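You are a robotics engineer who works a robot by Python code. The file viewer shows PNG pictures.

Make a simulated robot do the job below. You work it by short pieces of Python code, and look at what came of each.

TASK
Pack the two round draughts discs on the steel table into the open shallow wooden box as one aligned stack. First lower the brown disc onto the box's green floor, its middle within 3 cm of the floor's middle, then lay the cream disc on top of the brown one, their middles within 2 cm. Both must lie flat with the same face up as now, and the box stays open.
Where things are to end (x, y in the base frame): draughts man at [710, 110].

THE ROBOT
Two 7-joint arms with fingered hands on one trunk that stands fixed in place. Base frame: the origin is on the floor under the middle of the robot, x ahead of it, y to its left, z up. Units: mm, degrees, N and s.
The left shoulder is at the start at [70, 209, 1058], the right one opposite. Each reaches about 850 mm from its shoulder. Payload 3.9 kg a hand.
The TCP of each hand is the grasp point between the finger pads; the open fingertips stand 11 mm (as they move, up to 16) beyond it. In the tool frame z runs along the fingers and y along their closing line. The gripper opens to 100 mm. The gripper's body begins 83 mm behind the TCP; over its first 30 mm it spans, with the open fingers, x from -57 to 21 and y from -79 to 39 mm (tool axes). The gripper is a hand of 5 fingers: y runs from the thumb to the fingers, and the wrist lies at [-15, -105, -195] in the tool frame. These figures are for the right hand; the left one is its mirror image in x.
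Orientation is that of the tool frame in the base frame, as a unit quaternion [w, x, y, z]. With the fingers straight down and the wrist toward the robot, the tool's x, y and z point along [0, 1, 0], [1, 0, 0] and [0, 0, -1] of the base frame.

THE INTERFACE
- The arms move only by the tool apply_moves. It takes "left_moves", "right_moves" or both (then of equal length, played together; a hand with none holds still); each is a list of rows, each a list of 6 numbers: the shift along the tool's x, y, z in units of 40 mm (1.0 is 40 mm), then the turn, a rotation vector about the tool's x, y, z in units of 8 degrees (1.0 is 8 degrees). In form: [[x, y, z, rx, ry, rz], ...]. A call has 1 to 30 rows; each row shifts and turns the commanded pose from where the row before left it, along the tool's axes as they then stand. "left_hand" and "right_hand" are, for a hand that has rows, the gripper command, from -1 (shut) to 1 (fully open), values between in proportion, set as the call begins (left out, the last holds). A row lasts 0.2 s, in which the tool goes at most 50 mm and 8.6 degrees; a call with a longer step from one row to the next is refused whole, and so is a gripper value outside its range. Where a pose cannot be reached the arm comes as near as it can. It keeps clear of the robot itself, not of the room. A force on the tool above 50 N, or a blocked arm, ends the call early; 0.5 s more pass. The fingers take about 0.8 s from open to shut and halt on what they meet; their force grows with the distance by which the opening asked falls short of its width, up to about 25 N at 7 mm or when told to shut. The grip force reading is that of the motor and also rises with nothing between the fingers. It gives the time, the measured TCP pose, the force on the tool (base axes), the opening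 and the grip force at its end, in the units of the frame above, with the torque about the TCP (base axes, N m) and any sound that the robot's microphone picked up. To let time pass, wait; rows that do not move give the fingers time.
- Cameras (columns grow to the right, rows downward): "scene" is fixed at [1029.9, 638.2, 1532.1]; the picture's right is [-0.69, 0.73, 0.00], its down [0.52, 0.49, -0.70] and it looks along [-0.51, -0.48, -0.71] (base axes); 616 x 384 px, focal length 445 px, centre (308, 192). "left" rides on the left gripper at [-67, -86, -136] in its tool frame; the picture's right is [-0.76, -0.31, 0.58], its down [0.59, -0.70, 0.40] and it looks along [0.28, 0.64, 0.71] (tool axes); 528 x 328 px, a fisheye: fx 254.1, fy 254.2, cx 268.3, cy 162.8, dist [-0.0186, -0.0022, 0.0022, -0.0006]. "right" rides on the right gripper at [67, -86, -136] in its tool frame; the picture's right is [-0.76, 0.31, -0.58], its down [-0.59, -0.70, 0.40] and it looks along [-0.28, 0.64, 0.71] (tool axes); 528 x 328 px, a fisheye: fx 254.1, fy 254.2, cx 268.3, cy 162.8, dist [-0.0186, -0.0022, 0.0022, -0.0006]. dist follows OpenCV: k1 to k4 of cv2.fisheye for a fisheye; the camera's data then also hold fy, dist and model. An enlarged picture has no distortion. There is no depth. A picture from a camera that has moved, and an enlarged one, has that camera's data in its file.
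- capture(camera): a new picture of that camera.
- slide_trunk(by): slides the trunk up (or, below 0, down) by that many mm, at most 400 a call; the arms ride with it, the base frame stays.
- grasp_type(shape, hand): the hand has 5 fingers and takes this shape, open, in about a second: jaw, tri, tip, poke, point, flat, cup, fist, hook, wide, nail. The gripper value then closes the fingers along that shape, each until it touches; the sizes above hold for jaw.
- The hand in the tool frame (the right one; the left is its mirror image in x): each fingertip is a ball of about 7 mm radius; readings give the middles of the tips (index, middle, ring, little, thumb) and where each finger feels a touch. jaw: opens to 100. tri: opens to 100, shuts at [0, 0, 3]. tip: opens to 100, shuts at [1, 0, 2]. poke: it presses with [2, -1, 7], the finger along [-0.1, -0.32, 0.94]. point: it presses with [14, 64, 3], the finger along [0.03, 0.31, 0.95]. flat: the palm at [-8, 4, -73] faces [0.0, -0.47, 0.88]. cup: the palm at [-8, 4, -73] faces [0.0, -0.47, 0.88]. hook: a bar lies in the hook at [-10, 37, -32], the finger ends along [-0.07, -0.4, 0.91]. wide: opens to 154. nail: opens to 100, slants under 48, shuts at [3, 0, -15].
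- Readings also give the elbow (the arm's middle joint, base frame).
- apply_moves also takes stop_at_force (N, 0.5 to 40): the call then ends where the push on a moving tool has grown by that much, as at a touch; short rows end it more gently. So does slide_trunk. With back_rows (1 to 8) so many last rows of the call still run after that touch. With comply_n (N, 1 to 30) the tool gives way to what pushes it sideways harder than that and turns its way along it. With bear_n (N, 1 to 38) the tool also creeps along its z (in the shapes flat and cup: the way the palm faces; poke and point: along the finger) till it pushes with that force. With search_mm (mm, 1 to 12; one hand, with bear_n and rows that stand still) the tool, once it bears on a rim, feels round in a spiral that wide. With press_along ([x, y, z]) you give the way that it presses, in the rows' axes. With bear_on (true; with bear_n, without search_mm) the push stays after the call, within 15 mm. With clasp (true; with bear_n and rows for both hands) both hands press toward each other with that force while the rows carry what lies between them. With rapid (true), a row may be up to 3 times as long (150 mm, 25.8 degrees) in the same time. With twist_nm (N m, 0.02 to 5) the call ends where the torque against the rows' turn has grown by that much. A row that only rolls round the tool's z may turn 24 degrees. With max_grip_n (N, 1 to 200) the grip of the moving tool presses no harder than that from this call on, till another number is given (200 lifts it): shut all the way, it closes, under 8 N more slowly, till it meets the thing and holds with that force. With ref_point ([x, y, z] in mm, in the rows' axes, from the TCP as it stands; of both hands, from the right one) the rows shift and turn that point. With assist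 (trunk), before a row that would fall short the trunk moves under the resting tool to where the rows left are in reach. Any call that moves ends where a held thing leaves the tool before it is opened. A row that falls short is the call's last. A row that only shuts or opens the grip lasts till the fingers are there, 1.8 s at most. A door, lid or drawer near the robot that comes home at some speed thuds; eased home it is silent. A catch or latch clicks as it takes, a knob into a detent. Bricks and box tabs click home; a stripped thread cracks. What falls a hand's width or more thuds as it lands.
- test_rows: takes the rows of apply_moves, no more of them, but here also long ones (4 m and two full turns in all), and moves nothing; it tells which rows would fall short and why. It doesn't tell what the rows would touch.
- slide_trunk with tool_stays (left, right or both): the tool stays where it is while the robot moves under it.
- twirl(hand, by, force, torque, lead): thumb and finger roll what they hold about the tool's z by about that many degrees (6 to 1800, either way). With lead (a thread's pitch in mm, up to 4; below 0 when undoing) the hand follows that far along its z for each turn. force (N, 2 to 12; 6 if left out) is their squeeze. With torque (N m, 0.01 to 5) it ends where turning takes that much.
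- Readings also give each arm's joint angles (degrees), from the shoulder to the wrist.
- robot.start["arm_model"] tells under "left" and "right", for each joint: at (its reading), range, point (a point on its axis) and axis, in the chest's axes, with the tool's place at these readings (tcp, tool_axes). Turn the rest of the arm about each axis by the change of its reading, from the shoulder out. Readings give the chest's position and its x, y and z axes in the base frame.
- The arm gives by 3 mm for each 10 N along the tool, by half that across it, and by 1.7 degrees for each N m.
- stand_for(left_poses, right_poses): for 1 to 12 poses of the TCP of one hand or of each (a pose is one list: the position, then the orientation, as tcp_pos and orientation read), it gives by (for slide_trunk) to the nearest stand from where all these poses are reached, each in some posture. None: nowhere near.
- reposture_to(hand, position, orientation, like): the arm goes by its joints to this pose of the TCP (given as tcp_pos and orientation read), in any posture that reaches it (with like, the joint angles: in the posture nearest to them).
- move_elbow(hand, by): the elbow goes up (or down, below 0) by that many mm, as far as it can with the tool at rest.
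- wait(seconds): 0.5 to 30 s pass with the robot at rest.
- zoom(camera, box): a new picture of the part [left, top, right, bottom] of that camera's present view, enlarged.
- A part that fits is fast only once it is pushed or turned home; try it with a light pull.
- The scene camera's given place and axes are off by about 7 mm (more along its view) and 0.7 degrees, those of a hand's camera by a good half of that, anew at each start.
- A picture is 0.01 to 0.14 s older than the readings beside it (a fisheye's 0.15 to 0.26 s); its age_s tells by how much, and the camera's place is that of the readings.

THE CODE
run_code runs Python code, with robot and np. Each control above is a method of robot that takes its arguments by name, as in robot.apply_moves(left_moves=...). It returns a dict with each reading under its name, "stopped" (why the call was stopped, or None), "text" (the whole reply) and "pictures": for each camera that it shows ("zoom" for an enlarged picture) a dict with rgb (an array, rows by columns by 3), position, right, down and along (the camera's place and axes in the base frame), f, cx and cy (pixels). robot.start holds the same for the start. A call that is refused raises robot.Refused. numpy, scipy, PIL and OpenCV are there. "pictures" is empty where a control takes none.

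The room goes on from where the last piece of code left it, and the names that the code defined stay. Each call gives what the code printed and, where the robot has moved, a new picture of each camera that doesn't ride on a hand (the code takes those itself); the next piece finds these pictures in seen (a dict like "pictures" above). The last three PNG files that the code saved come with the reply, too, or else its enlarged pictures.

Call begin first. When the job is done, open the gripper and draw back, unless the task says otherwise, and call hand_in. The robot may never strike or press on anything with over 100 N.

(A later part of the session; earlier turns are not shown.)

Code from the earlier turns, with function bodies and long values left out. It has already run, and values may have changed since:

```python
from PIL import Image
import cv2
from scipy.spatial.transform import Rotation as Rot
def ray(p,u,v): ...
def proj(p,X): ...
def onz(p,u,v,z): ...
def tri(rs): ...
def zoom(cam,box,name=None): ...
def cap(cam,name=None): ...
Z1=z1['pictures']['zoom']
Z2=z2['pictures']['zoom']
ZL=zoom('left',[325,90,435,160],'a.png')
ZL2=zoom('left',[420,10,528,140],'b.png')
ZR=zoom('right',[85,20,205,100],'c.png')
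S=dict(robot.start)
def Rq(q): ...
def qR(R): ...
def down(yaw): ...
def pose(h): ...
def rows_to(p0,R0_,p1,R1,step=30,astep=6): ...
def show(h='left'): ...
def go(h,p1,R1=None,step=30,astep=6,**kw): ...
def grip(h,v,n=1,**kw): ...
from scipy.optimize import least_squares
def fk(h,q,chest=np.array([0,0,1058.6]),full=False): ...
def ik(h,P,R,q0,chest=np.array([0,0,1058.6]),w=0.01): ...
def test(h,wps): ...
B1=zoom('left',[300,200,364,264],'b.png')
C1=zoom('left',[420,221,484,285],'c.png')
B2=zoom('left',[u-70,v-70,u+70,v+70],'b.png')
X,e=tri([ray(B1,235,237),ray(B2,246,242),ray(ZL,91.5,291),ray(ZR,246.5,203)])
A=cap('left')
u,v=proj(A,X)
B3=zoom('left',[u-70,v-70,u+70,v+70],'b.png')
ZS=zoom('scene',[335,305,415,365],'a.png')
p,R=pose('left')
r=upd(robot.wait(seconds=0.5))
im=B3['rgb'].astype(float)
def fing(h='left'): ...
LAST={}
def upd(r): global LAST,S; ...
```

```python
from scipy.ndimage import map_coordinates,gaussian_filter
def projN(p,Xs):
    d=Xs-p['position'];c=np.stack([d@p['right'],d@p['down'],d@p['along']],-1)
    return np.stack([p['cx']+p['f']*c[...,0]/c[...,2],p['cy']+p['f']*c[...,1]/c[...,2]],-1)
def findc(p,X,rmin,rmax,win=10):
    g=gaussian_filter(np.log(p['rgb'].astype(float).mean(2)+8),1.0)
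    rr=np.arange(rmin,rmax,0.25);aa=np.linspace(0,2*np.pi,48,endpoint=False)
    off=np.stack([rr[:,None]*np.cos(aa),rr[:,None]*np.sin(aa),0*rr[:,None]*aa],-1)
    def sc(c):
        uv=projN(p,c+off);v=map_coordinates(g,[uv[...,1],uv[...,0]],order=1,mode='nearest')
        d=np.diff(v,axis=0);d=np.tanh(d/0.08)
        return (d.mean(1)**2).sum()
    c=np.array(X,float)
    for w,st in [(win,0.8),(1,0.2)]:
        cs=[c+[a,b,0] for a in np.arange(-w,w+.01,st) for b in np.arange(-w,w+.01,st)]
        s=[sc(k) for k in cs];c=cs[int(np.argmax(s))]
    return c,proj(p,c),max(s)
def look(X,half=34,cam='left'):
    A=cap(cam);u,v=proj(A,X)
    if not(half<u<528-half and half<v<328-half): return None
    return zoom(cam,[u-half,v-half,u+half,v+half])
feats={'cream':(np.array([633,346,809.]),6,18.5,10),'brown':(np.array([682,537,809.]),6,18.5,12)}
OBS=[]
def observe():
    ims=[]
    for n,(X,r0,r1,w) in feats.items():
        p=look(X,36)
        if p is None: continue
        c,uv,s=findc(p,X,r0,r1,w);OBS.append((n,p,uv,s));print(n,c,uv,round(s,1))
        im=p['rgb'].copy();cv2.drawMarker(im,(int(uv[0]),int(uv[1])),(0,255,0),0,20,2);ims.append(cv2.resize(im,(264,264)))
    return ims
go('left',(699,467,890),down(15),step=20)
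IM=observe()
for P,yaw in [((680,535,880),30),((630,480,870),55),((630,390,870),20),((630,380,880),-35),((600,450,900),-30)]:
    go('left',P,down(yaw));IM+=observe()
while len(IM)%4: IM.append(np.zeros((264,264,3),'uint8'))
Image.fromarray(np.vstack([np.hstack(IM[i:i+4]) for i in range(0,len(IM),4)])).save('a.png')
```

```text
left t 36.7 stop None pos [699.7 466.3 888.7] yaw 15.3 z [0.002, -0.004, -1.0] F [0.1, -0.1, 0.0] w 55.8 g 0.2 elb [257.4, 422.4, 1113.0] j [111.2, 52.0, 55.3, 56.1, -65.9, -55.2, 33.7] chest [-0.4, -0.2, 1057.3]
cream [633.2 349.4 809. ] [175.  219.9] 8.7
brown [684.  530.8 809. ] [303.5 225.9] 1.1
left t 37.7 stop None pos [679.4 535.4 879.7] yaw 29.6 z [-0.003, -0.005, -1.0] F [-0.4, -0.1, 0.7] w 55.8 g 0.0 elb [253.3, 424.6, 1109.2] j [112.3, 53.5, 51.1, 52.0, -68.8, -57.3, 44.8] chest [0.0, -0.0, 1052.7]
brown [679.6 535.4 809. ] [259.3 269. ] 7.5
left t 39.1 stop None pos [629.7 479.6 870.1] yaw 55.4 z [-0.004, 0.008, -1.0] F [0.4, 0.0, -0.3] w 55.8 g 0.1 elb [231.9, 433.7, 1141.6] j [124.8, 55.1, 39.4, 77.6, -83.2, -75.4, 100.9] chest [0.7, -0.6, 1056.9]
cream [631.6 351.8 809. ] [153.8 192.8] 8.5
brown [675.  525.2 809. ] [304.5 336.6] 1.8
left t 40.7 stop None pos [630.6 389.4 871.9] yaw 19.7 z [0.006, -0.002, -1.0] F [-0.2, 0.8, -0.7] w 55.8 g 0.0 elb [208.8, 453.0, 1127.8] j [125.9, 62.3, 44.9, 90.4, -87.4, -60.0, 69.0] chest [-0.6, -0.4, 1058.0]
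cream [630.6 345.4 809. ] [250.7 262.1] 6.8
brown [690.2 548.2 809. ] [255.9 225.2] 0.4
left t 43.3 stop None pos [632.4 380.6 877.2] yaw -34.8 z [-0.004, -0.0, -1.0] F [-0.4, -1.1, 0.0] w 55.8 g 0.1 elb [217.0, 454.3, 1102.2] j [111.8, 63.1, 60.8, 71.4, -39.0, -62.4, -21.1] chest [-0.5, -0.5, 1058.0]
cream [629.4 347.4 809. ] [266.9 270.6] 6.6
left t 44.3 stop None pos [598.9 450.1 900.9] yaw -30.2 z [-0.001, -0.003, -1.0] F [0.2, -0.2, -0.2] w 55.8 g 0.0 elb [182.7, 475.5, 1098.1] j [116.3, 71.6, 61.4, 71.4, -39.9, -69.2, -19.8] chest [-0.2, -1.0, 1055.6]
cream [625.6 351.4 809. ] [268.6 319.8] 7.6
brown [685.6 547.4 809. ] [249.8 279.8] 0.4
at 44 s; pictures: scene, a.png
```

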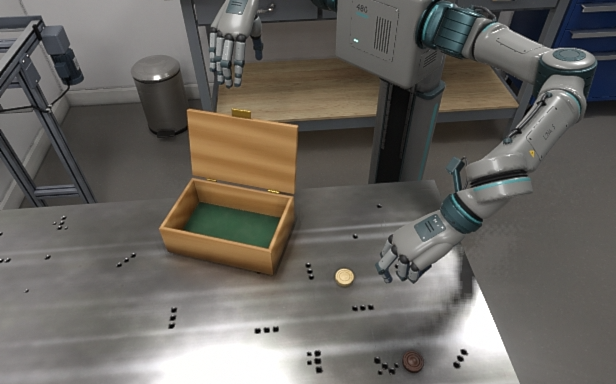

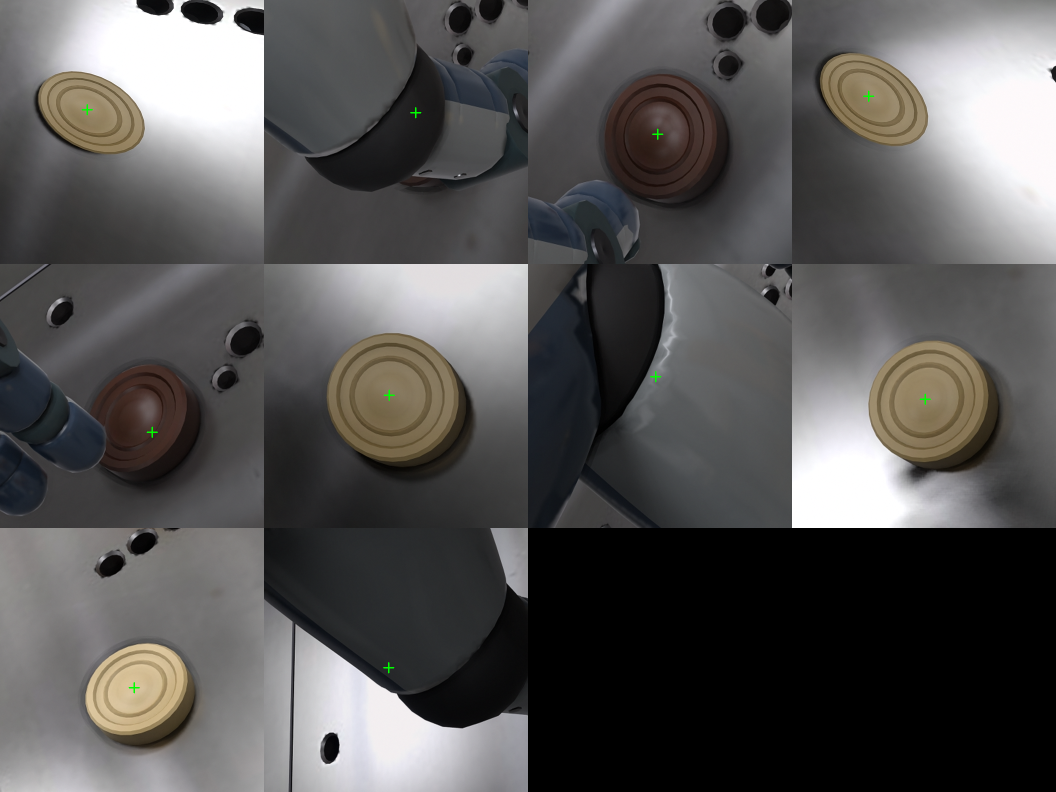

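```python
def corr(p,x):
    Rc=np.array([p['right'],p['down'],p['along']]).T
    # correction is fixed in the tool frame: use tool rotation stored with the picture
    Rt=p['Rt'];dR=Rt@Rot.from_rotvec(np.radians(x[:3])).as_matrix()@Rt.T
    q=dict(p);Rn=dR@Rc;q['right'],q['down'],q['along']=Rn.T;q['position']=p['position']+Rt@x[3:6];return q
print([ (np.round(o[1]['along'],2).tolist(),o[1]['f']) for o in OBS[:3]], np.round(B3['along'],2).tolist())
A=cap('left');print(np.round(A['along'],3).tolist(),np.round(OBS[-1][1]['along'],3).tolist(),np.round(OBS[-2][1]['along'],3).tolist())
p,R=pose('left');CM=R.as_matrix().T@np.array([A['right'],A['down'],A['along']]).T;print(np.round(CM,3).tolist(),R.inv().apply(A['position']-p))
```

```text
[([0.55, 0.44, -0.71], 603.1), ([0.55, 0.44, -0.71], 1514.0), ([0.42, 0.56, -0.72], 1638.7)] [0.54, 0.44, -0.71]
[0.696, -0.081, -0.713] [0.696, -0.081, -0.713] [0.696, -0.081, -0.713]
[[-0.757, 0.589, 0.282], [-0.307, -0.702, 0.642], [0.576, 0.4, 0.713]] [ -67.2  -87.5 -135.9]
at 44 s; pictures: none, as the robot has not moved
```

```python
def corr(p,x):
    Rc=np.array([p['right'],p['down'],p['along']]).T;Rt=Rc@CM.T
    dR=Rt@Rot.from_rotvec(np.radians(x[:3])).as_matrix()@Rt.T
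    q=dict(p);Rn=dR@Rc;q['right'],q['down'],q['along']=Rn.T;q['position']=p['position']+Rt@x[3:6];return q
O=[(n,p,uv) for n,p,uv,s in OBS if s>5]
O+=[('brown',OBS[4][1],(136*2,(416-264)*2)),('cream',C1,(208,228)),('cream',ZL,(335,320)),('old',B1,(235,237)),('old',B2,(246,242)),('old',ZL,(91.5,291)),('hole',B1,(88,173)),('hole',B2,(174,206)),('hole',B3,(178,215)),('hole',ZL,(51,288))]
names=['cream','brown','old','hole']
def pts(x): return {n:np.array([x[7+2*i],x[8+2*i],800 if n=='hole' else 800+x[6]]) for i,n in enumerate(names)}
def res(x):
    P=pts(x);r=[]
    for n,p,uv in O:
        o,d=ray(corr(p,x),*uv);v=P[n]-o;r+=list(np.cross(v,d)/(0.6+np.linalg.norm(v)*0.002))
    return np.r_[r,x[:3]/0.4,x[3:6]/3,(x[6]-9)/1]
x0=np.r_[np.zeros(6),9,630,348,680,535,700,467,718,492]
s=least_squares(res,x0);XC=s.x
print(np.round(XC,2).tolist());print(pts(XC))
for n,p,uv in O: print(n,onz(corr(p,XC),*uv,pts(XC)[n][2])-pts(XC)[n])
p,R=np.array([699.6,466.9,812.2]),Rq([-0.003,0.608,0.794,0.0])
for t in [[-8.0,28.4,4.1],[9.0,28.5,3.2],[-0.6,-25.9,1.9]]: print(proj(corr(B3,XC),p+R.apply(t)))
print('old in tool',R.inv().apply(pts(XC)['old']-p))
```

```text
[-0.05, 0.25, -0.08, -0.97, -2.62, -8.27, 8.29, 631.08, 347.8, 678.86, 538.76, 697.8, 467.1, 717.05, 492.83]
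{'cream': array([631.1, 347.8, 808.3]), 'brown': array([678.9, 538.8, 808.3]), 'old': array([697.8, 467.1, 808.3]), 'hole': array([717. , 492.8, 800. ])}
cream [-0.2 -0.3  0. ]
brown [0.4 0.  0. ]
cream [-0.9  1.   0. ]
cream [-0.2 -1.   0. ]
cream [ 1.1 -0.1  0. ]
cream [-2.   1.7  0. ]
brown [-0.4 -0.1  0. ]
cream [ 1.8 -0.6  0. ]
cream [ 0.  -0.8  0. ]
old [1.4 0.5 0. ]
old [-1.1 -0.2  0. ]
old [-0.1 -0.8  0. ]
hole [1.4 0.3 0. ]
hole [-0.6 -1.1  0. ]
hole [-0.4  0.3  0. ]
hole [-0.8  0.8  0. ]
[242.6 120.4]
[185.7 159.9]
[297.9 347.6]
old in tool [ 0.6 -1.7  3.9]
at 44 s; pictures: none, as the robot has not moved
```

```python
upd(robot.grasp_type(shape='nail',hand='left'))
grip('left',-0.06,n=5);fing()
upd(robot.wait(seconds=0.6));fing()
go('left',(640,450,830),down(25));fing()
A=cap('left');p,R=pose('left')
u,v=proj(A,p+R.apply([0,0,-12]))
N1=zoom('left',[u-70,v-70,u+70,v+70])
im=(255*(N1['rgb']/255.)**0.6).astype('uint8').copy()
for t in np.array(S['left_fingertips'])[[0,4]]:
    uv=proj(corr(N1,XC),p+R.apply(t));cv2.drawMarker(im,(int(uv[0]),int(uv[1])),(0,255,0),0,20,1)
Image.fromarray(im).save('b.png')
u,v=proj(robot.start['pictures']['scene'],p)
ZS=zoom('scene',[u-50,v-50,u+50,v+20],'a.png')
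ZRr=cap('right');u,v=proj(ZRr,p);print(u,v)
ZRr=zoom('right',[u-30,v-40,u+30,v+20],'c.png')
```

```text
t 47.9 z 900.9 w 46.8 g 0.0 F [-0.1, 0.5, -0.4] [[-0.7, 30.2, -13.5], [9.3, -11.8, -31.5], [-0.5, -30.8, -12.3]] touch None
  t 48.5 z 900.9 w 46.8 g 0.1 F [-0.7, 0.5, 1.2] [[-0.7, 30.2, -13.5], [9.3, -11.8, -31.5], [-0.5, -30.8, -12.3]] touch None
left t 50.8 stop None pos [642.1 451.5 830.4] yaw 25.2 z [0.002, -0.001, -1.0] F [-0.4, -1.3, 0.0] w 46.8 g 0.0 elb [210.0, 451.0, 1110.7] j [117.4, 62.7, 46.5, 80.6, -89.3, -54.1, 65.7] chest [-0.4, -0.6, 1058.1]
  t 50.8 z 830.4 w 46.8 g 0.0 F [-0.4, -1.3, 0.0] [[-0.7, 30.2, -13.5], [9.3, -11.8, -31.5], [-0.5, -30.8, -12.3]] touch None
111.44940612560865 33.45888431685458
Traceback (most recent call last):
  File "code15", line 16, in <module>
    ZRr=zoom('right',[u-30,v-40,u+30,v+20],'c.png')
  File "code2", line 30, in zoom
    p=robot.zoom(camera=cam,box=[int(b) for b in box])['pictures']['zoom']
      ~~~~~~~~~~^^^^^^^^^^^^^^^^^^^^^^^^^^^^^^^^^^^^^^
Refused: -6 is not a number from 0 to 328
at 51 s; pictures: scene, b.png, a.png
```

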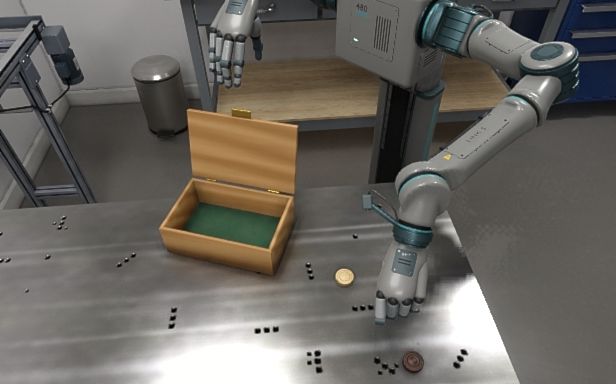

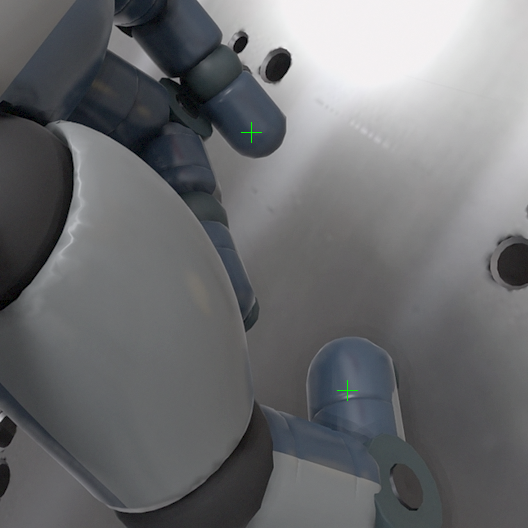

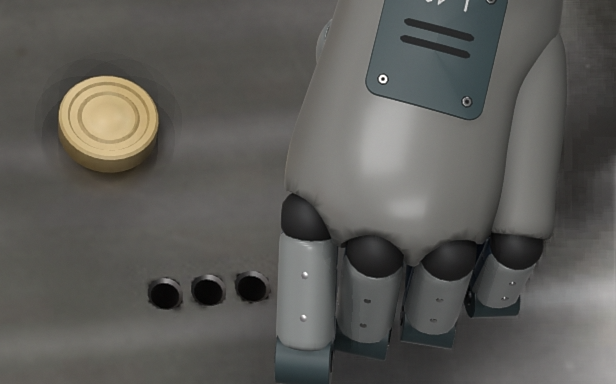

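```python
go('left',(642,451,801),down(25),step=8);fing()
upd(robot.apply_moves(left_moves=[[0]*6]*6,bear_n=3));show();fing()
upd(robot.apply_moves(left_moves=[[0]*6]*4,bear_n=3));show();fing()
A=cap('left');p,R=pose('left');u,v=proj(A,p+R.apply([0,0,-12]))
N1=zoom('left',[u-70,v-70,u+70,v+70],'a.png')
upd(robot.apply_moves(left_moves=[[0]*6]*6,left_hand=-0.35,bear_n=3,max_grip_n=5));show();fing()
N2=zoom('left',[u-70,v-70,u+70,v+70],'b.png')
print(S['text'])
```

```text
left t 51.9 stop None pos [641.2 451.2 800. ] yaw 24.9 z [0.003, -0.002, -1.0] F [-0.4, -0.5, 0.1] w 46.8 g 0.0 elb [219.6, 452.1, 1103.6] j [114.6, 61.7, 45.0, 80.2, -92.2, -49.8, 67.3] chest [-0.5, -0.3, 1058.1]
  t 51.9 z 800.0 w 46.8 g 0.0 F [-0.4, -0.5, 0.1] [[-0.7, 30.2, -13.5], [9.3, -11.8, -31.5], [-0.5, -30.8, -12.3]] touch None
left t 53.2 stop None pos [641.1 450.8 795.8] yaw 25.0 z [0.004, -0.0, -1.0] F [-1.6, 0.9, 3.1] w 46.8 g 0.1 elb [222.3, 453.3, 1102.7] j [114.0, 61.4, 44.7, 79.8, -92.8, -48.8, 67.5] chest [-0.7, -0.6, 1059.0]
  t 53.2 z 795.8 w 46.8 g 0.1 F [-1.6, 0.9, 3.1] [[-0.7, 30.2, -13.5], [9.3, -11.8, -31.5], [-0.5, -30.8, -12.3]] touch [None, None, None, None, [2.4, -24.7, -4.8]]
left t 54.2 stop None pos [640.8 450.7 795.7] yaw 25.0 z [0.002, -0.001, -1.0] F [-0.9, 0.7, 3.9] w 46.6 g 0.1 elb [222.3, 453.3, 1102.7] j [114.0, 61.4, 44.6, 79.8, -92.6, -48.8, 67.4] chest [-0.9, -0.6, 1059.0]
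  t 54.2 z 795.7 w 46.6 g 0.1 F [-0.9, 0.7, 3.9] [[-0.7, 30.2, -13.5], [9.3, -11.8, -31.5], [-0.9, -30.4, -13.5]] touch [None, None, None, None, [1.9, -25.1, -4.8]]
left t 56.2 stop None pos [641.2 450.9 795.1] yaw 24.9 z [0.01, 0.001, -1.0] F [-1.6, -0.2, 4.8] w 32.1 g 0.1 elb [223.7, 449.4, 1101.5] j [113.9, 61.4, 44.5, 79.9, -93.3, -48.3, 67.9] chest [-1.0, -0.8, 1059.0]
  t 56.2 z 795.1 w 32.1 g 0.1 F [-1.6, -0.2, 4.8] [[-2.2, 22.4, -13.6], [8.3, -11.8, -31.8], [-1.5, -24.0, -14.9]] touch [[-5.2, 23.1, -4.9], None, None, None, None]
time: 56.2
left_tcp_pos: [641.2, 450.9, 795.1]
left_orientation: [0.004, 0.538, 0.843, 0.003]
left_contact_force: [-1.6, -0.2, 4.8]
left_mean force: [-0.78, -0.51, 3.06]
left_moment: [-0.01, -0.13, 0.01]
left_gripper_width: 32.1
left_grasp_force: 0.1
left_shape: nail
left_fingertips: [[-2.2, 22.4, -13.6], [8.3, -11.8, -31.8], [23.9, -16.2, -41.1], [33.1, -15.6, -49.3], [-1.5, -24.0, -14.9]]
left_touch: [[-5.2, 23.1, -4.9], -, -, -, -]
left_joint angles: [113.9, 61.4, 44.5, 79.9, -93.3, -48.3, 67.9]
left_elbow: [223.7, 449.4, 1101.5]
right_tcp_pos: [541.5, -1.0, 1080.7]
right_orientation: [0.0, 0.542, 0.84, 0.001]
right_contact_force: [0.0, -0.4, 0.5]
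right_mean force: [-0.02, 0.22, -0.06]
right_moment: [-0.01, -0.05, 0.01]
right_gripper_width: 99.7
right_grasp_force: 0.1
right_shape: jaw
right_fingertips: [[5.7, 55.3, 0.2], [-11.1, 57.1, 3.6], [-28.1, 57.6, 0.2], [-42.8, 53.0, -21.1], [-0.2, -58.1, 2.7]]
right_joint angles: [148.8, 25.0, 54.5, 95.9, 103.9, 61.8, -162.1]
right_elbow: [223.9, -311.4, 1280.3]
left joints allow a turn about the tool's z of: [80.0, -90.0]
trunk travel left (down, up): [-699.0, 141.0]
chest position: [-1.0, -0.8, 1059.0]
chest axes: [[1.0, 0.0, 0.0007], [0.0, 1.0, 0.0004], [-0.0007, -0.0004, 1.0]]
at 56 s; pictures: scene, a.png, b.png
```

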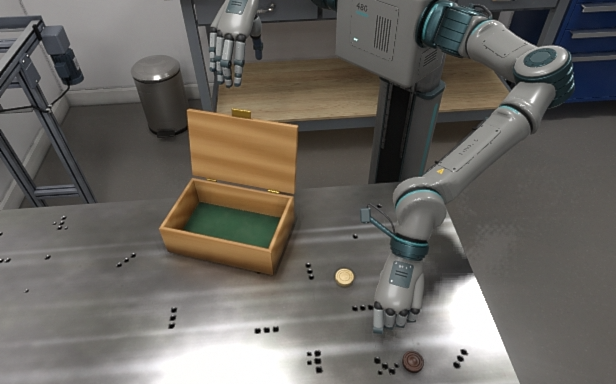

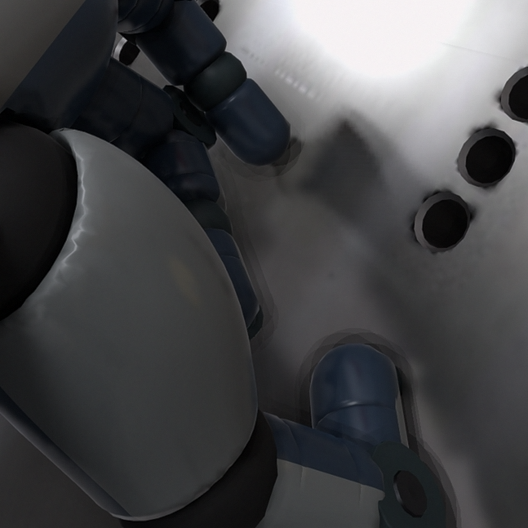

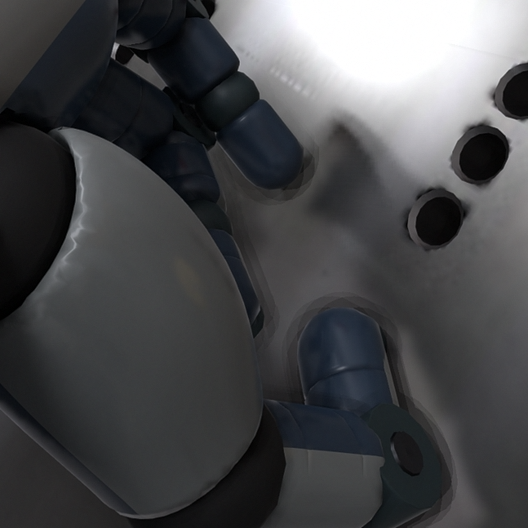

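```python
go('left',(641,451,845),down(25),step=10)
grip('left',-0.05,n=6);upd(robot.wait(seconds=0.6));fing()
Xb=pts(XC)['brown']
def over(X,yaw,z,off=(-1.5,-0.3,0)):
    t=X-down(yaw).apply(off);return np.array([t[0],t[1],z])
go('left',over(Xb,30,845),down(30),step=20)
go('left',over(Xb,30,815),down(30),step=8)
def check(X,name='a.png',half=60,win=6):
    p,R=pose('left');A=cap('left');u,v=proj(corr(A,XC),X)
    Z=corr(zoom('left',[u-half,v-half,u+half,v+half]),XC)
    c,uv,s=findc(Z,X,6,18.5,win)
    im=(255*(Z['rgb']/255.)**0.6).astype('uint8').copy()
    cv2.drawMarker(im,(int(uv[0]),int(uv[1])),(255,0,0),0,20,1)
    for t in np.array(S['left_fingertips'])[[0,4]]:
        k=proj(Z,p+R.apply(t));cv2.drawMarker(im,(int(k[0]),int(k[1])),(0,255,0),0,20,1)
    Image.fromarray(im).save(name)
    print('disc',c,'score',round(s,1),'in tool',R.inv().apply(c-p));return c
c=check(Xb);fing()
```

```text
left t 57.6 stop None pos [640.9 449.1 843.3] yaw 24.9 z [-0.007, 0.007, -1.0] F [0.2, -0.2, 0.6] w 32.6 g 0.0 elb [215.8, 454.2, 1117.2] j [120.1, 62.0, 44.8, 80.8, -87.1, -55.8, 65.1] chest [-0.4, -0.5, 1058.9]
  t 59.8 z 843.2 w 47.5 g 0.0 F [1.1, 0.0, -0.2] [[-0.8, 31.0, -13.8], [8.3, -11.8, -31.8], [-0.7, -30.9, -12.4]] touch None
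left t 61.2 stop None pos [675.2 541.5 842.9] yaw 30.0 z [0.001, -0.01, -1.0] F [-0.2, -0.8, -0.6] w 47.5 g 0.1 elb [255.6, 426.9, 1100.6] j [108.8, 53.8, 48.7, 52.2, -69.6, -50.9, 44.4] chest [-0.4, -0.2, 1059.0]
left t 62.4 stop None pos [679.3 540.1 814.7] yaw 30.0 z [-0.003, 0.002, -1.0] F [-1.2, 0.3, -1.1] w 47.5 g 0.1 elb [263.1, 425.4, 1088.0] j [104.4, 52.6, 50.0, 50.4, -71.0, -48.1, 44.4] chest [-0.3, -0.3, 1058.8]
disc [679.1 538.  808.3] score 3.8 in tool [-1.8 -1.3  6.4]
  t 62.4 z 814.7 w 47.5 g 0.1 F [-1.2, 0.3, -1.1] [[-0.8, 31.0, -13.8], [8.3, -11.8, -31.8], [-0.7, -30.9, -12.4]] touch None
at 62 s; pictures: scene, a.png
```

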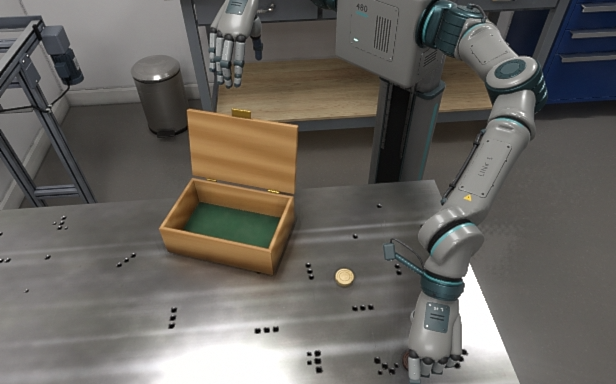

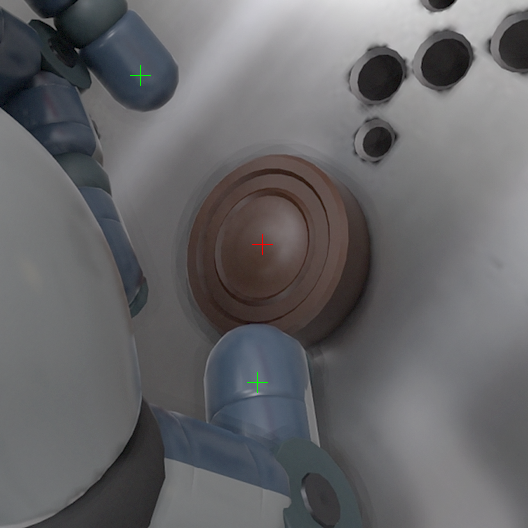

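```python
def rel(d,n,h='left',still=0,**kw):
    p,R=pose(h);v=R.inv().apply(np.array(d,float))/n/40
    r=upd(robot.apply_moves(**{h+'_moves':[[float(k) for k in v]+[0,0,0]]*n+[[0]*6]*still},**kw));show(h);return r
rel((-0.5,-0.4,-14),5);fing()
c=check(Xb,'a.png')
upd(robot.apply_moves(left_moves=[[0]*6]*7,bear_n=3));show();fing()
c=check(Xb,'b.png')
```

```text
left t 63.6 stop None pos [680.3 538.9 801.7] yaw 30.0 z [-0.003, 0.002, -1.0] F [0.5, -0.8, 0.2] w 47.5 g 0.1 elb [264.9, 424.5, 1082.3] j [102.8, 51.9, 49.6, 49.6, -70.9, -46.2, 44.2] chest [-0.4, -0.4, 1058.8]
  t 63.6 z 801.7 w 47.5 g 0.1 F [0.5, -0.8, 0.2] [[-0.8, 31.0, -13.8], [8.3, -11.8, -31.8], [-0.7, -30.9, -12.4]] touch None
disc [682.5 538.4 808.3] score 2.3 in tool [-1.5  1.6 -6.6]
left t 65.2 stop None pos [680.3 539.1 796. ] yaw 30.0 z [-0.003, 0.002, -1.0] F [-0.3, -0.3, 3.4] w 47.5 g 0.0 elb [267.6, 420.4, 1080.6] j [101.9, 51.6, 49.4, 49.0, -70.7, -45.3, 43.9] chest [-0.8, -0.7, 1058.8]
  t 65.2 z 796.0 w 47.5 g 0.0 F [-0.3, -0.3, 3.4] [[-0.8, 31.0, -13.8], [8.3, -11.8, -31.8], [-0.9, -29.9, -13.5]] touch [None, None, None, None, [3.2, -25.6, -5.2]]
disc [679.9 538.4 808.3] score 3.4 in tool [ -0.4  -0.8 -12.3]
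at 65 s; pictures: scene, a.png, b.png
```

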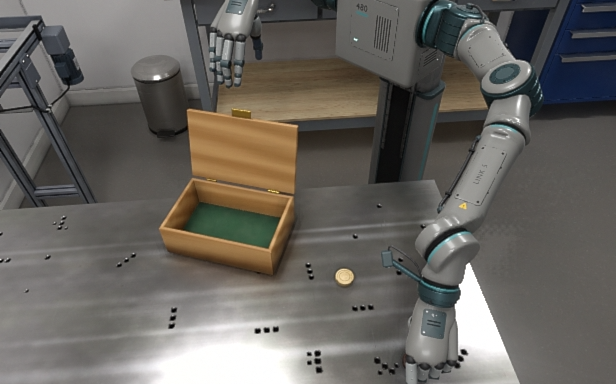

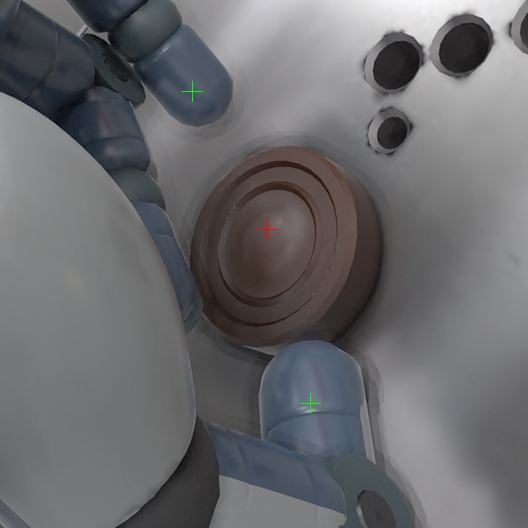

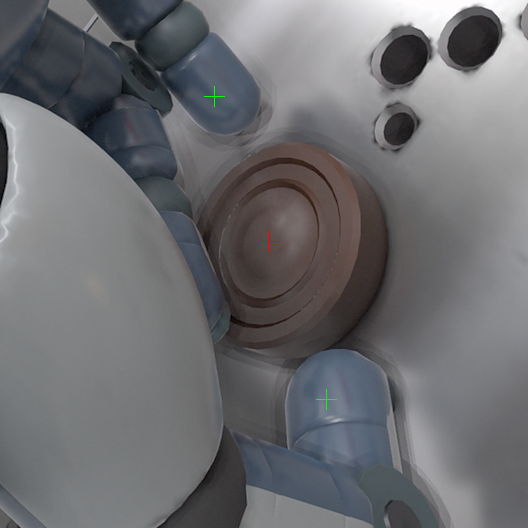

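```python
upd(robot.apply_moves(left_moves=[[0]*6]*8,left_hand=-1,bear_n=3,max_grip_n=5));show();fing()
def snap(name,half=60,pt=(0,0,-10)):
    p,R=pose('left');A=cap('left');u,v=proj(corr(A,XC),p+R.apply(pt))
    Z=corr(zoom('left',[u-half,v-half,u+half,v+half]),XC)
    Image.fromarray((255*(Z['rgb']/255.)**0.6).astype('uint8')).save(name);return Z
Z=snap('a.png')
if 28<S['left_gripper_width']<40:
    rel((0,0,24),4,still=2);fing()
    Zh=snap('b.png')
```

```text
left t 68.0 stop None pos [679.  540.1 795.1] yaw 30.0 z [-0.003, 0.002, -1.0] F [0.6, -0.1, 3.7] w 31.2 g 4.7 elb [264.9, 421.6, 1079.6] j [101.9, 51.6, 49.2, 49.2, -70.9, -44.9, 44.1] chest [-0.8, -0.7, 1058.8]
  t 68.0 z 795.1 w 31.2 g 4.7 F [0.6, -0.1, 3.7] [[-2.1, 22.2, -13.3], [8.1, -16.4, -45.5], [-3.0, -23.1, -14.9]] touch [[-3.7, 19.2, -11.0], None, None, None, [-0.1, -16.9, -11.0]]
left t 69.3 stop None pos [681.1 540.5 817.5] yaw 30.0 z [-0.003, 0.002, -1.0] F [0.2, -0.8, -0.6] w 30.9 g 5.0 elb [264.4, 420.5, 1092.0] j [104.9, 52.0, 48.9, 49.9, -69.9, -47.9, 44.0] chest [-0.4, -0.4, 1058.8]
  t 69.3 z 817.5 w 30.9 g 5.0 F [0.2, -0.8, -0.6] [[-2.1, 22.2, -13.3], [8.1, -16.4, -45.5], [-3.0, -23.1, -14.9]] touch [[-2.4, 16.8, -14.1], None, None, None, [-1.2, -18.1, -15.5]]
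at 69 s; pictures: scene, a.png, b.png
```

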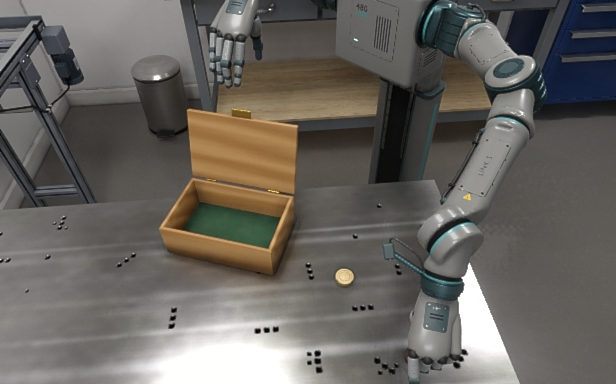

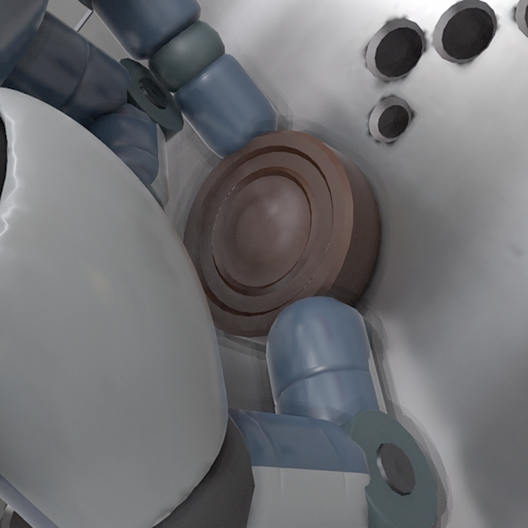

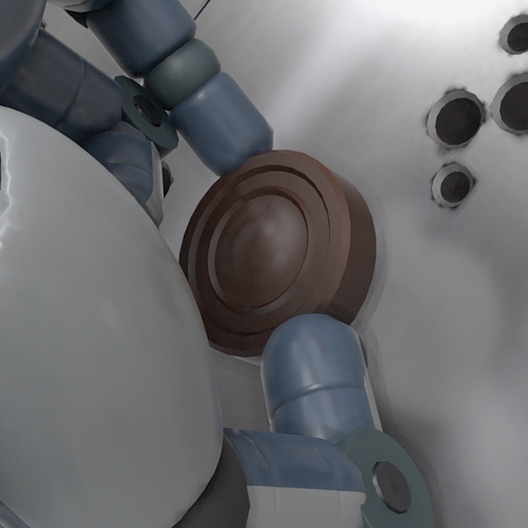

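```python
rel((0,0,100),8);fing()
print(test('left',[((690,400,920),down(-15)),((700,270,920),down(-60))]).split('\n')[0])
go('left',(690,400,920),down(-15),step=20,astep=5);fing()
Ab0=corr(cap('left'),XC)
go('left',(700,270,920),down(-60),step=20,astep=5);fing()
Ab1=corr(cap('left'),XC)
Image.fromarray(Ab0['rgb']).resize((1056,656),Image.BICUBIC).save('a.png')
Image.fromarray(Ab1['rgb']).resize((1056,656),Image.BICUBIC).save('b.png')
```

```text
left t 71.4 stop None pos [679.6 539.6 915.8] yaw 30.0 z [-0.003, 0.002, -1.0] F [1.2, 0.0, -0.2] w 30.8 g 5.0 elb [252.4, 423.8, 1123.0] j [115.3, 52.6, 50.8, 50.2, -66.4, -61.1, 44.1] chest [-0.4, -0.5, 1058.6]
  t 71.4 z 915.8 w 30.8 g 5.0 F [1.2, 0.0, -0.2] [[-2.1, 22.2, -13.3], [8.1, -16.4, -45.5], [-3.0, -23.1, -14.9]] touch [[-2.4, 17.3, -15.1], None, None, None, [-1.0, -16.8, -14.5]]
every row is in reach
left t 73.7 stop None pos [690.7 399.6 920.9] yaw -14.7 z [0.003, -0.0, -1.0] F [-1.1, -0.2, 0.6] w 30.8 g 5.2 elb [257.2, 423.4, 1113.6] j [110.3, 53.4, 64.7, 58.3, -49.0, -62.1, 0.9] chest [-0.4, -0.4, 1058.6]
  t 73.7 z 920.9 w 30.8 g 5.2 F [-1.1, -0.2, 0.6] [[-2.1, 22.2, -13.3], [8.1, -16.4, -45.5], [-3.0, -23.1, -14.9]] touch [[-2.2, 17.0, -13.6], None, None, None, [-1.0, -17.1, -14.7]]
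left t 76.2 stop None pos [700.1 270.9 919.3] yaw -60.0 z [-0.003, -0.003, -1.0] F [-0.2, 0.5, -0.3] w 30.8 g 5.4 elb [325.0, 341.6, 1091.6] j [99.2, 33.2, 78.1, 34.2, -21.2, -88.8, -37.2] chest [-0.4, -0.5, 1058.6]
  t 76.2 z 919.3 w 30.8 g 5.4 F [-0.2, 0.5, -0.3] [[-2.1, 22.2, -13.3], [8.1, -16.4, -45.5], [-3.0, -23.1, -14.9]] touch [[-1.2, 17.3, -14.4], None, None, None, [-1.5, -16.7, -14.2]]
at 76 s; pictures: scene, a.png, b.png
```

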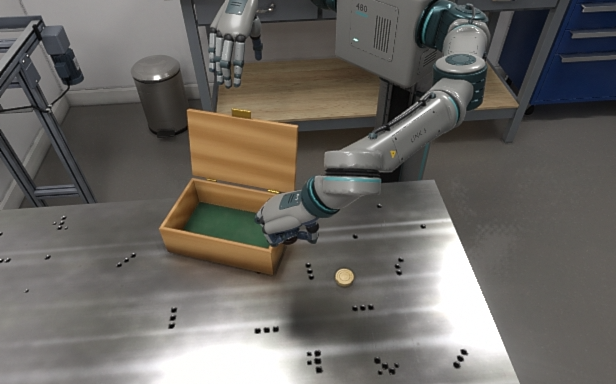

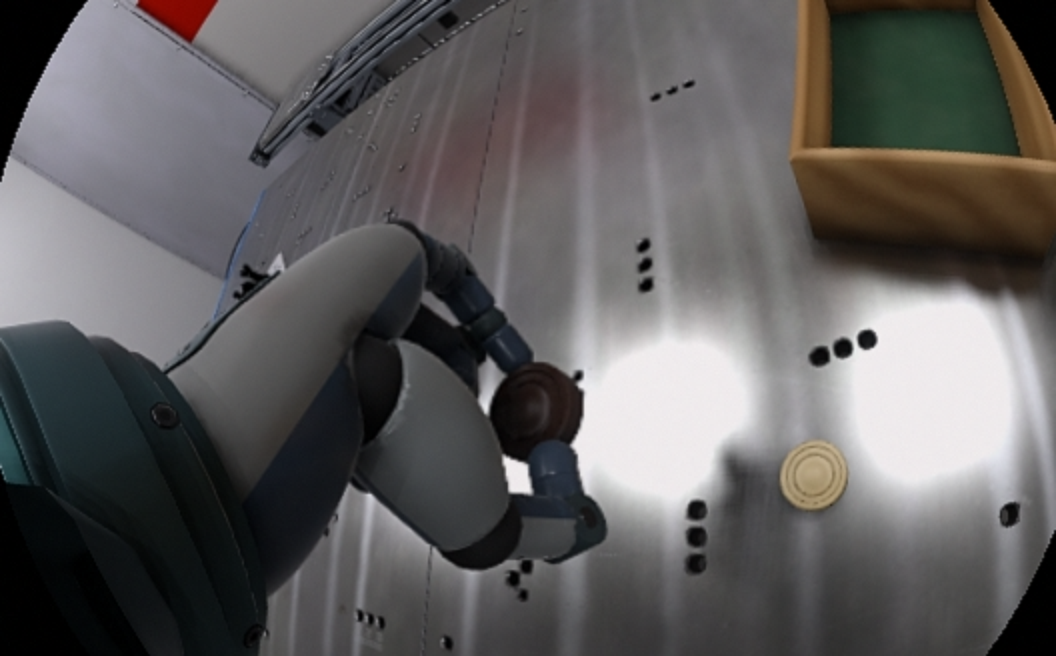

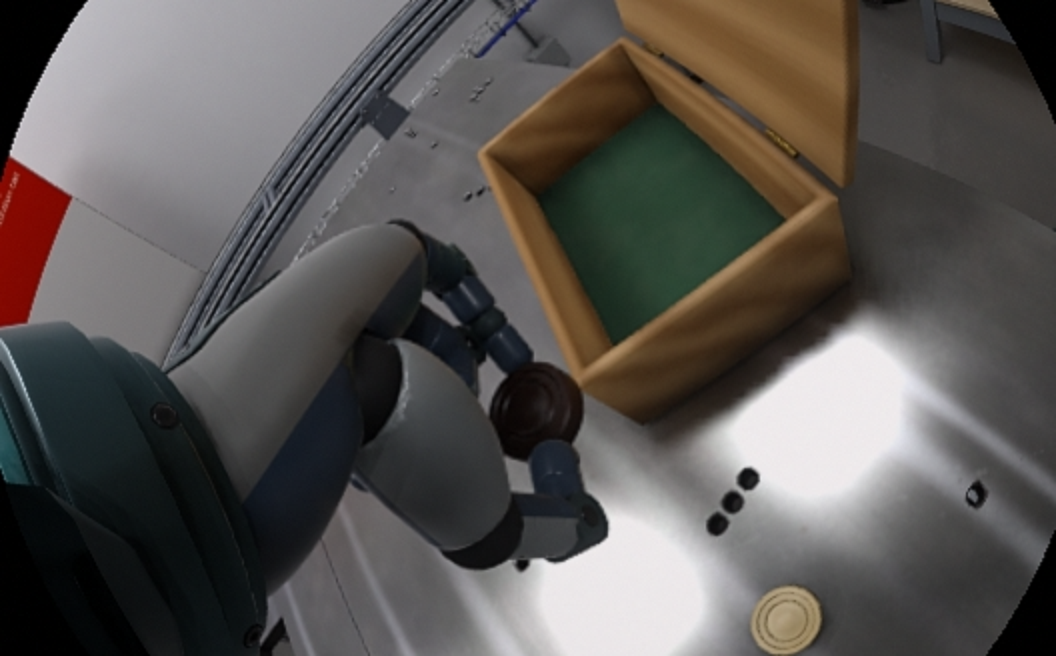

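```python
h=lambda u,v:((u+.5)/2-.5,(v+.5)/2-.5)
ZL2c=corr(ZL2,XC)
K={}
K['f+']=tri([ray(Ab1,*h(583,388)),ray(Ab0,*h(790,158)),ray(ZL2c,184,435)])
K['f-']=tri([ray(Ab1,*h(479,153)),ray(ZL2c,333,312)])
K['b+']=tri([ray(Ab1,*h(838,195)),ray(ZL2c,293,477)])
K['floor f-']=tri([ray(Ab1,*h(537,195)),ray(Ab0,*h(831,14)),ray(ZL2c,321,362)])
K['bot f+']=tri([ray(Ab1,*h(643,424)),ray(Ab0,*h(814,237)),ray(ZL2c,184,464)])
for k,v in K.items():print(k,v)
for zr in (876,880):
    Cs=np.array([onz(Ab1,*h(*a),zr) for a in [(583,388),(479,153),(622,38),(838,195)]]);print(Cs,Cs.mean(0))
print(onz(Ab1,*h(643,424),800),onz(Ab1,*h(851,277),800),onz(Ab1,*h(537,195),808),onz(Ab1,*h(657,104),808))
# scene camera: fit a shift and turn on known points
def corrS(p,x):
    q=dict(p);dR=Rot.from_rotvec(np.radians(x[:3])).as_matrix()
    for k in('right','down','along'):q[k]=dR@p[k]
    q['position']=p['position']+x[3:];return q
KP=[(Z1,(262,106),pts(XC)['cream']),(Z1,(345.5,295),pts(XC)['old']),(Z1,(359,356),pts(XC)['hole']),(Z2,(389,305),K['f+'][0]),(Z2,(433,201),K['b+'][0]),(Z2,(170,263),K['f-'][0])]
def rs(x):
    r=[]
    for p,uv,X in KP:
        o,d=ray(corrS(p,x),*uv);r+=list(np.cross(X-o,d)/1.5)
    return np.r_[r,x[:3]/0.7,x[3:]/7]
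s=least_squares(rs,np.zeros(6));XS=s.x;print(XS,s.fun)
Z2c=corrS(Z2,XS)
print('b-',tri([ray(Z2c,235,165),ray(Ab1,*h(622,38))]))
print('lid bottom +',tri([ray(Z2c,434,194),ray(Ab1,*h(845,187))]))
print('lid top +',tri([ray(Z2c,441,61),ray(ZR,370,425)]))
print('floor b-',tri([ray(Z2c,247,211),ray(Ab1,*h(657,104)),ray(Ab0,*h(976,10))]))
```

```text
f+ (array([716.5, 240.8, 877.1]), [2.3, 1.7, 0.9])
f- (array([817.1,  51.8, 882.9]), [1.2, 1.2])
b+ (array([588.5, 173.3, 882.9]), [0.1, 0.1])
floor f- (array([813. ,  46.6, 813.2]), [1.7, 2.2, 2.0])
bot f+ (array([717.5, 240.4, 806.3]), [1.7, 1.4, 0.5])
[[714.5 240.5 876. ]
 [823.6  43.2 876. ]
 [699.8 -26.  876. ]
 [588.2 167.8 876. ]] [706.5 106.4 876. ]
[[712.  242.  880. ]
 [818.7  48.9 880. ]
 [697.6 -18.8 880. ]
 [588.4 170.9 880. ]] [704.2 110.8 880. ]
[718.7 238.1 800. ] [588.7 167.3 800. ] [817.6  38.8 808. ] [704.2 -20.4 808. ]
[-0.9  0.  -0.9  3.6 -3.4 -6. ] [-0.2  1.7 -0.6 -0.7  0.5  0.2 -0.7 -0.4  0.4 -0.6  2.  -0.9  3.3 -1.4
 -1.3 -1.3 -2.2  2.4 -1.2  0.  -1.3  0.5 -0.5 -0.9]
b- (array([695.7, -14.4, 883.5]), [1.0, 1.0])
lid bottom + (array([584.9, 174.4, 886.2]), [1.6, 1.6])
lid top + (array([ 548.2,  147.4, 1019.7]), [6.2, 6.2])
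floor b- (array([699.6,  -6.8, 820.2]), [1.2, 1.4, 0.5])
at 76 s; pictures: none, as the robot has not moved
```

```python
YB=-69
T=np.array([704,110,0.])
print(test('left',[(over(T,YB,920),down(YB)),(over(T,YB,800),down(YB))]).split('\n')[0])
go('left',over(T,YB,920),down(YB),step=15,astep=3);fing()
Ab2=corr(cap('left'),XC)
Image.fromarray(Ab2['rgb']).resize((1056,656),Image.BICUBIC).save('a.png')
ZS=corrS(zoom('scene',[150,90,390,290],'b.png'),XS)
ZRr=cap('right','c.png')
```

```text
every row is in reach
left t 78.8 stop None pos [706.4 107.7 916.4] yaw -69.0 z [-0.004, 0.009, -1.0] F [0.6, -1.2, -0.7] w 30.8 g 5.0 elb [352.2, 270.2, 1095.3] j [98.9, 18.0, 78.2, 33.7, -22.8, -84.7, -34.1] chest [-0.9, -0.1, 1057.3]
  t 78.8 z 916.4 w 30.8 g 5.0 F [0.6, -1.2, -0.7] [[-2.1, 22.2, -13.3], [8.1, -16.4, -45.5], [-3.0, -23.1, -14.9]] touch [[-2.2, 16.6, -13.6], None, None, None, [-2.6, -17.4, -14.9]]
at 79 s; pictures: scene, a.png, b.png, c.png
```

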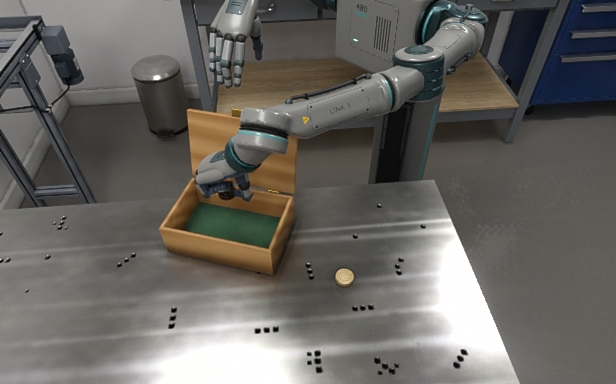

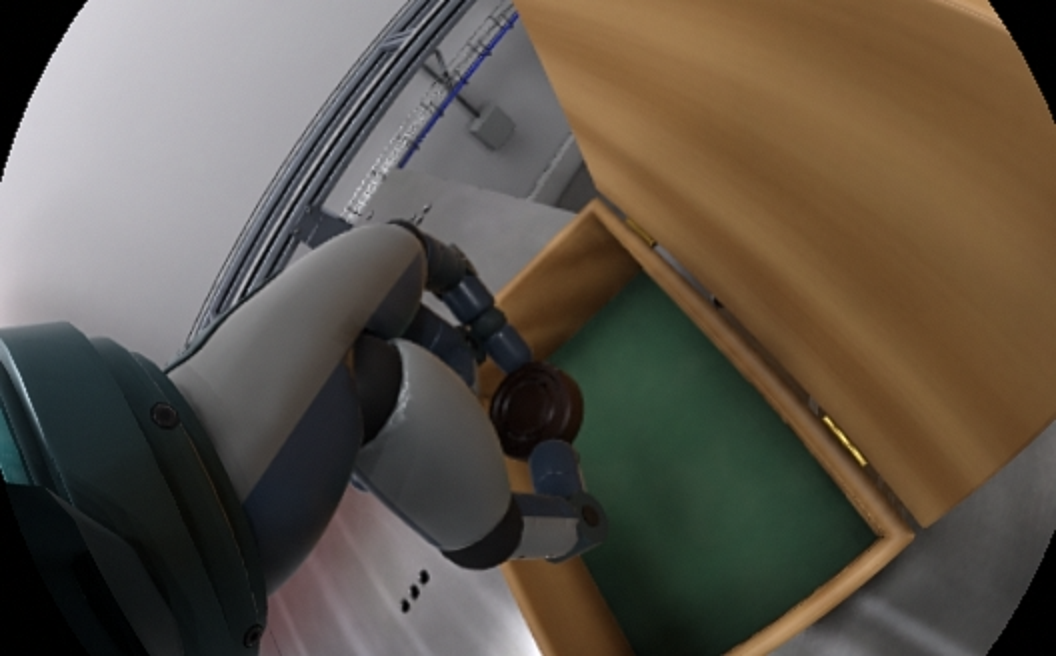

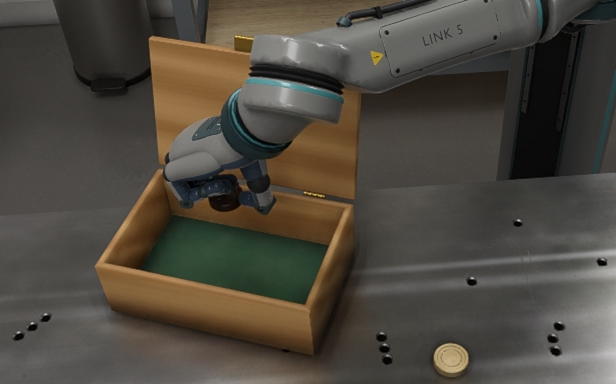

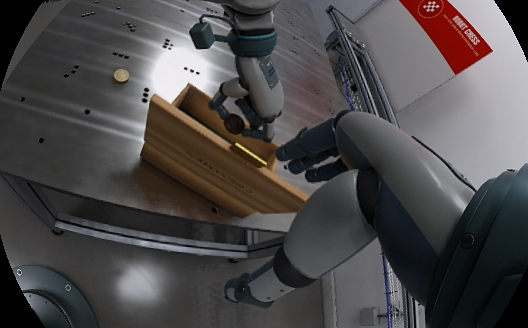

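```python
bm=tri([ray(Z2c,235,165),ray(Ab1,*h(622,38)),ray(Ab2,*h(596,200))]);print('b-',bm)
bp=tri([ray(Z2c,433,201),ray(Ab1,*h(838,195)),ray(Ab2,*h(915,537))]);print('b+',bp)
fp=tri([ray(Z2c,389,305),ray(Ab1,*h(583,388)),ray(Ab0,*h(790,158))]);print('f+',fp)
fm=tri([ray(Z2c,170,263),ray(Ab1,*h(479,153)),ray(ZL2c,333,312)]);print('f-',fm)
CEN=(bm[0]+bp[0]+fp[0]+fm[0])/4;print('centre',CEN)
print('floor b-',tri([ray(Z2c,247,211),ray(Ab1,*h(657,104)),ray(Ab2,*h(642,270))]))
p,R=pose('left');t=over(T,YB,860)
rel(t-p,8,stop_at_force=3);fing()
Ab3=corr(cap('left'),XC)
Image.fromarray(Ab3['rgb']).resize((1056,656),Image.BICUBIC).save('a.png')
ZS=corrS(zoom('scene',[150,130,330,290],'b.png'),XS)
ZRr=zoom('right',[120,0,320,200],'c.png')
```

```text
b- (array([695.2, -17.6, 882.8]), [1.2, 2.5, 2.9])
b+ (array([588.1, 170.2, 875.3]), [4.9, 2.3, 3.3])
f+ (array([714.3, 242.2, 880. ]), [0.7, 2.0, 2.1])
f- (array([820.8,  48.2, 880.2]), [1.1, 1.6, 1.6])
centre [704.6 110.8 879.6]
floor b- (array([699.3, -11.1, 818.4]), [1.6, 2.9, 3.3])
left t 82.7 stop None pos [706.6 111.3 862.6] yaw -69.0 z [-0.004, 0.009, -1.0] F [-0.4, 0.1, -0.2] w 30.8 g 5.2 elb [351.3, 281.3, 1064.5] j [92.1, 20.1, 83.4, 36.5, -30.5, -79.5, -37.2] chest [0.6, -0.3, 1057.8]
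  t 82.7 z 862.6 w 30.8 g 5.2 F [-0.4, 0.1, -0.2] [[-1.9, 22.7, -14.1], [8.1, -16.4, -45.5], [-2.1, -22.5, -15.9]] touch [[-1.1, 18.5, -14.2], None, None, None, [0.4, -17.0, -13.0]]
at 83 s; pictures: scene, a.png, b.png, c.png
```

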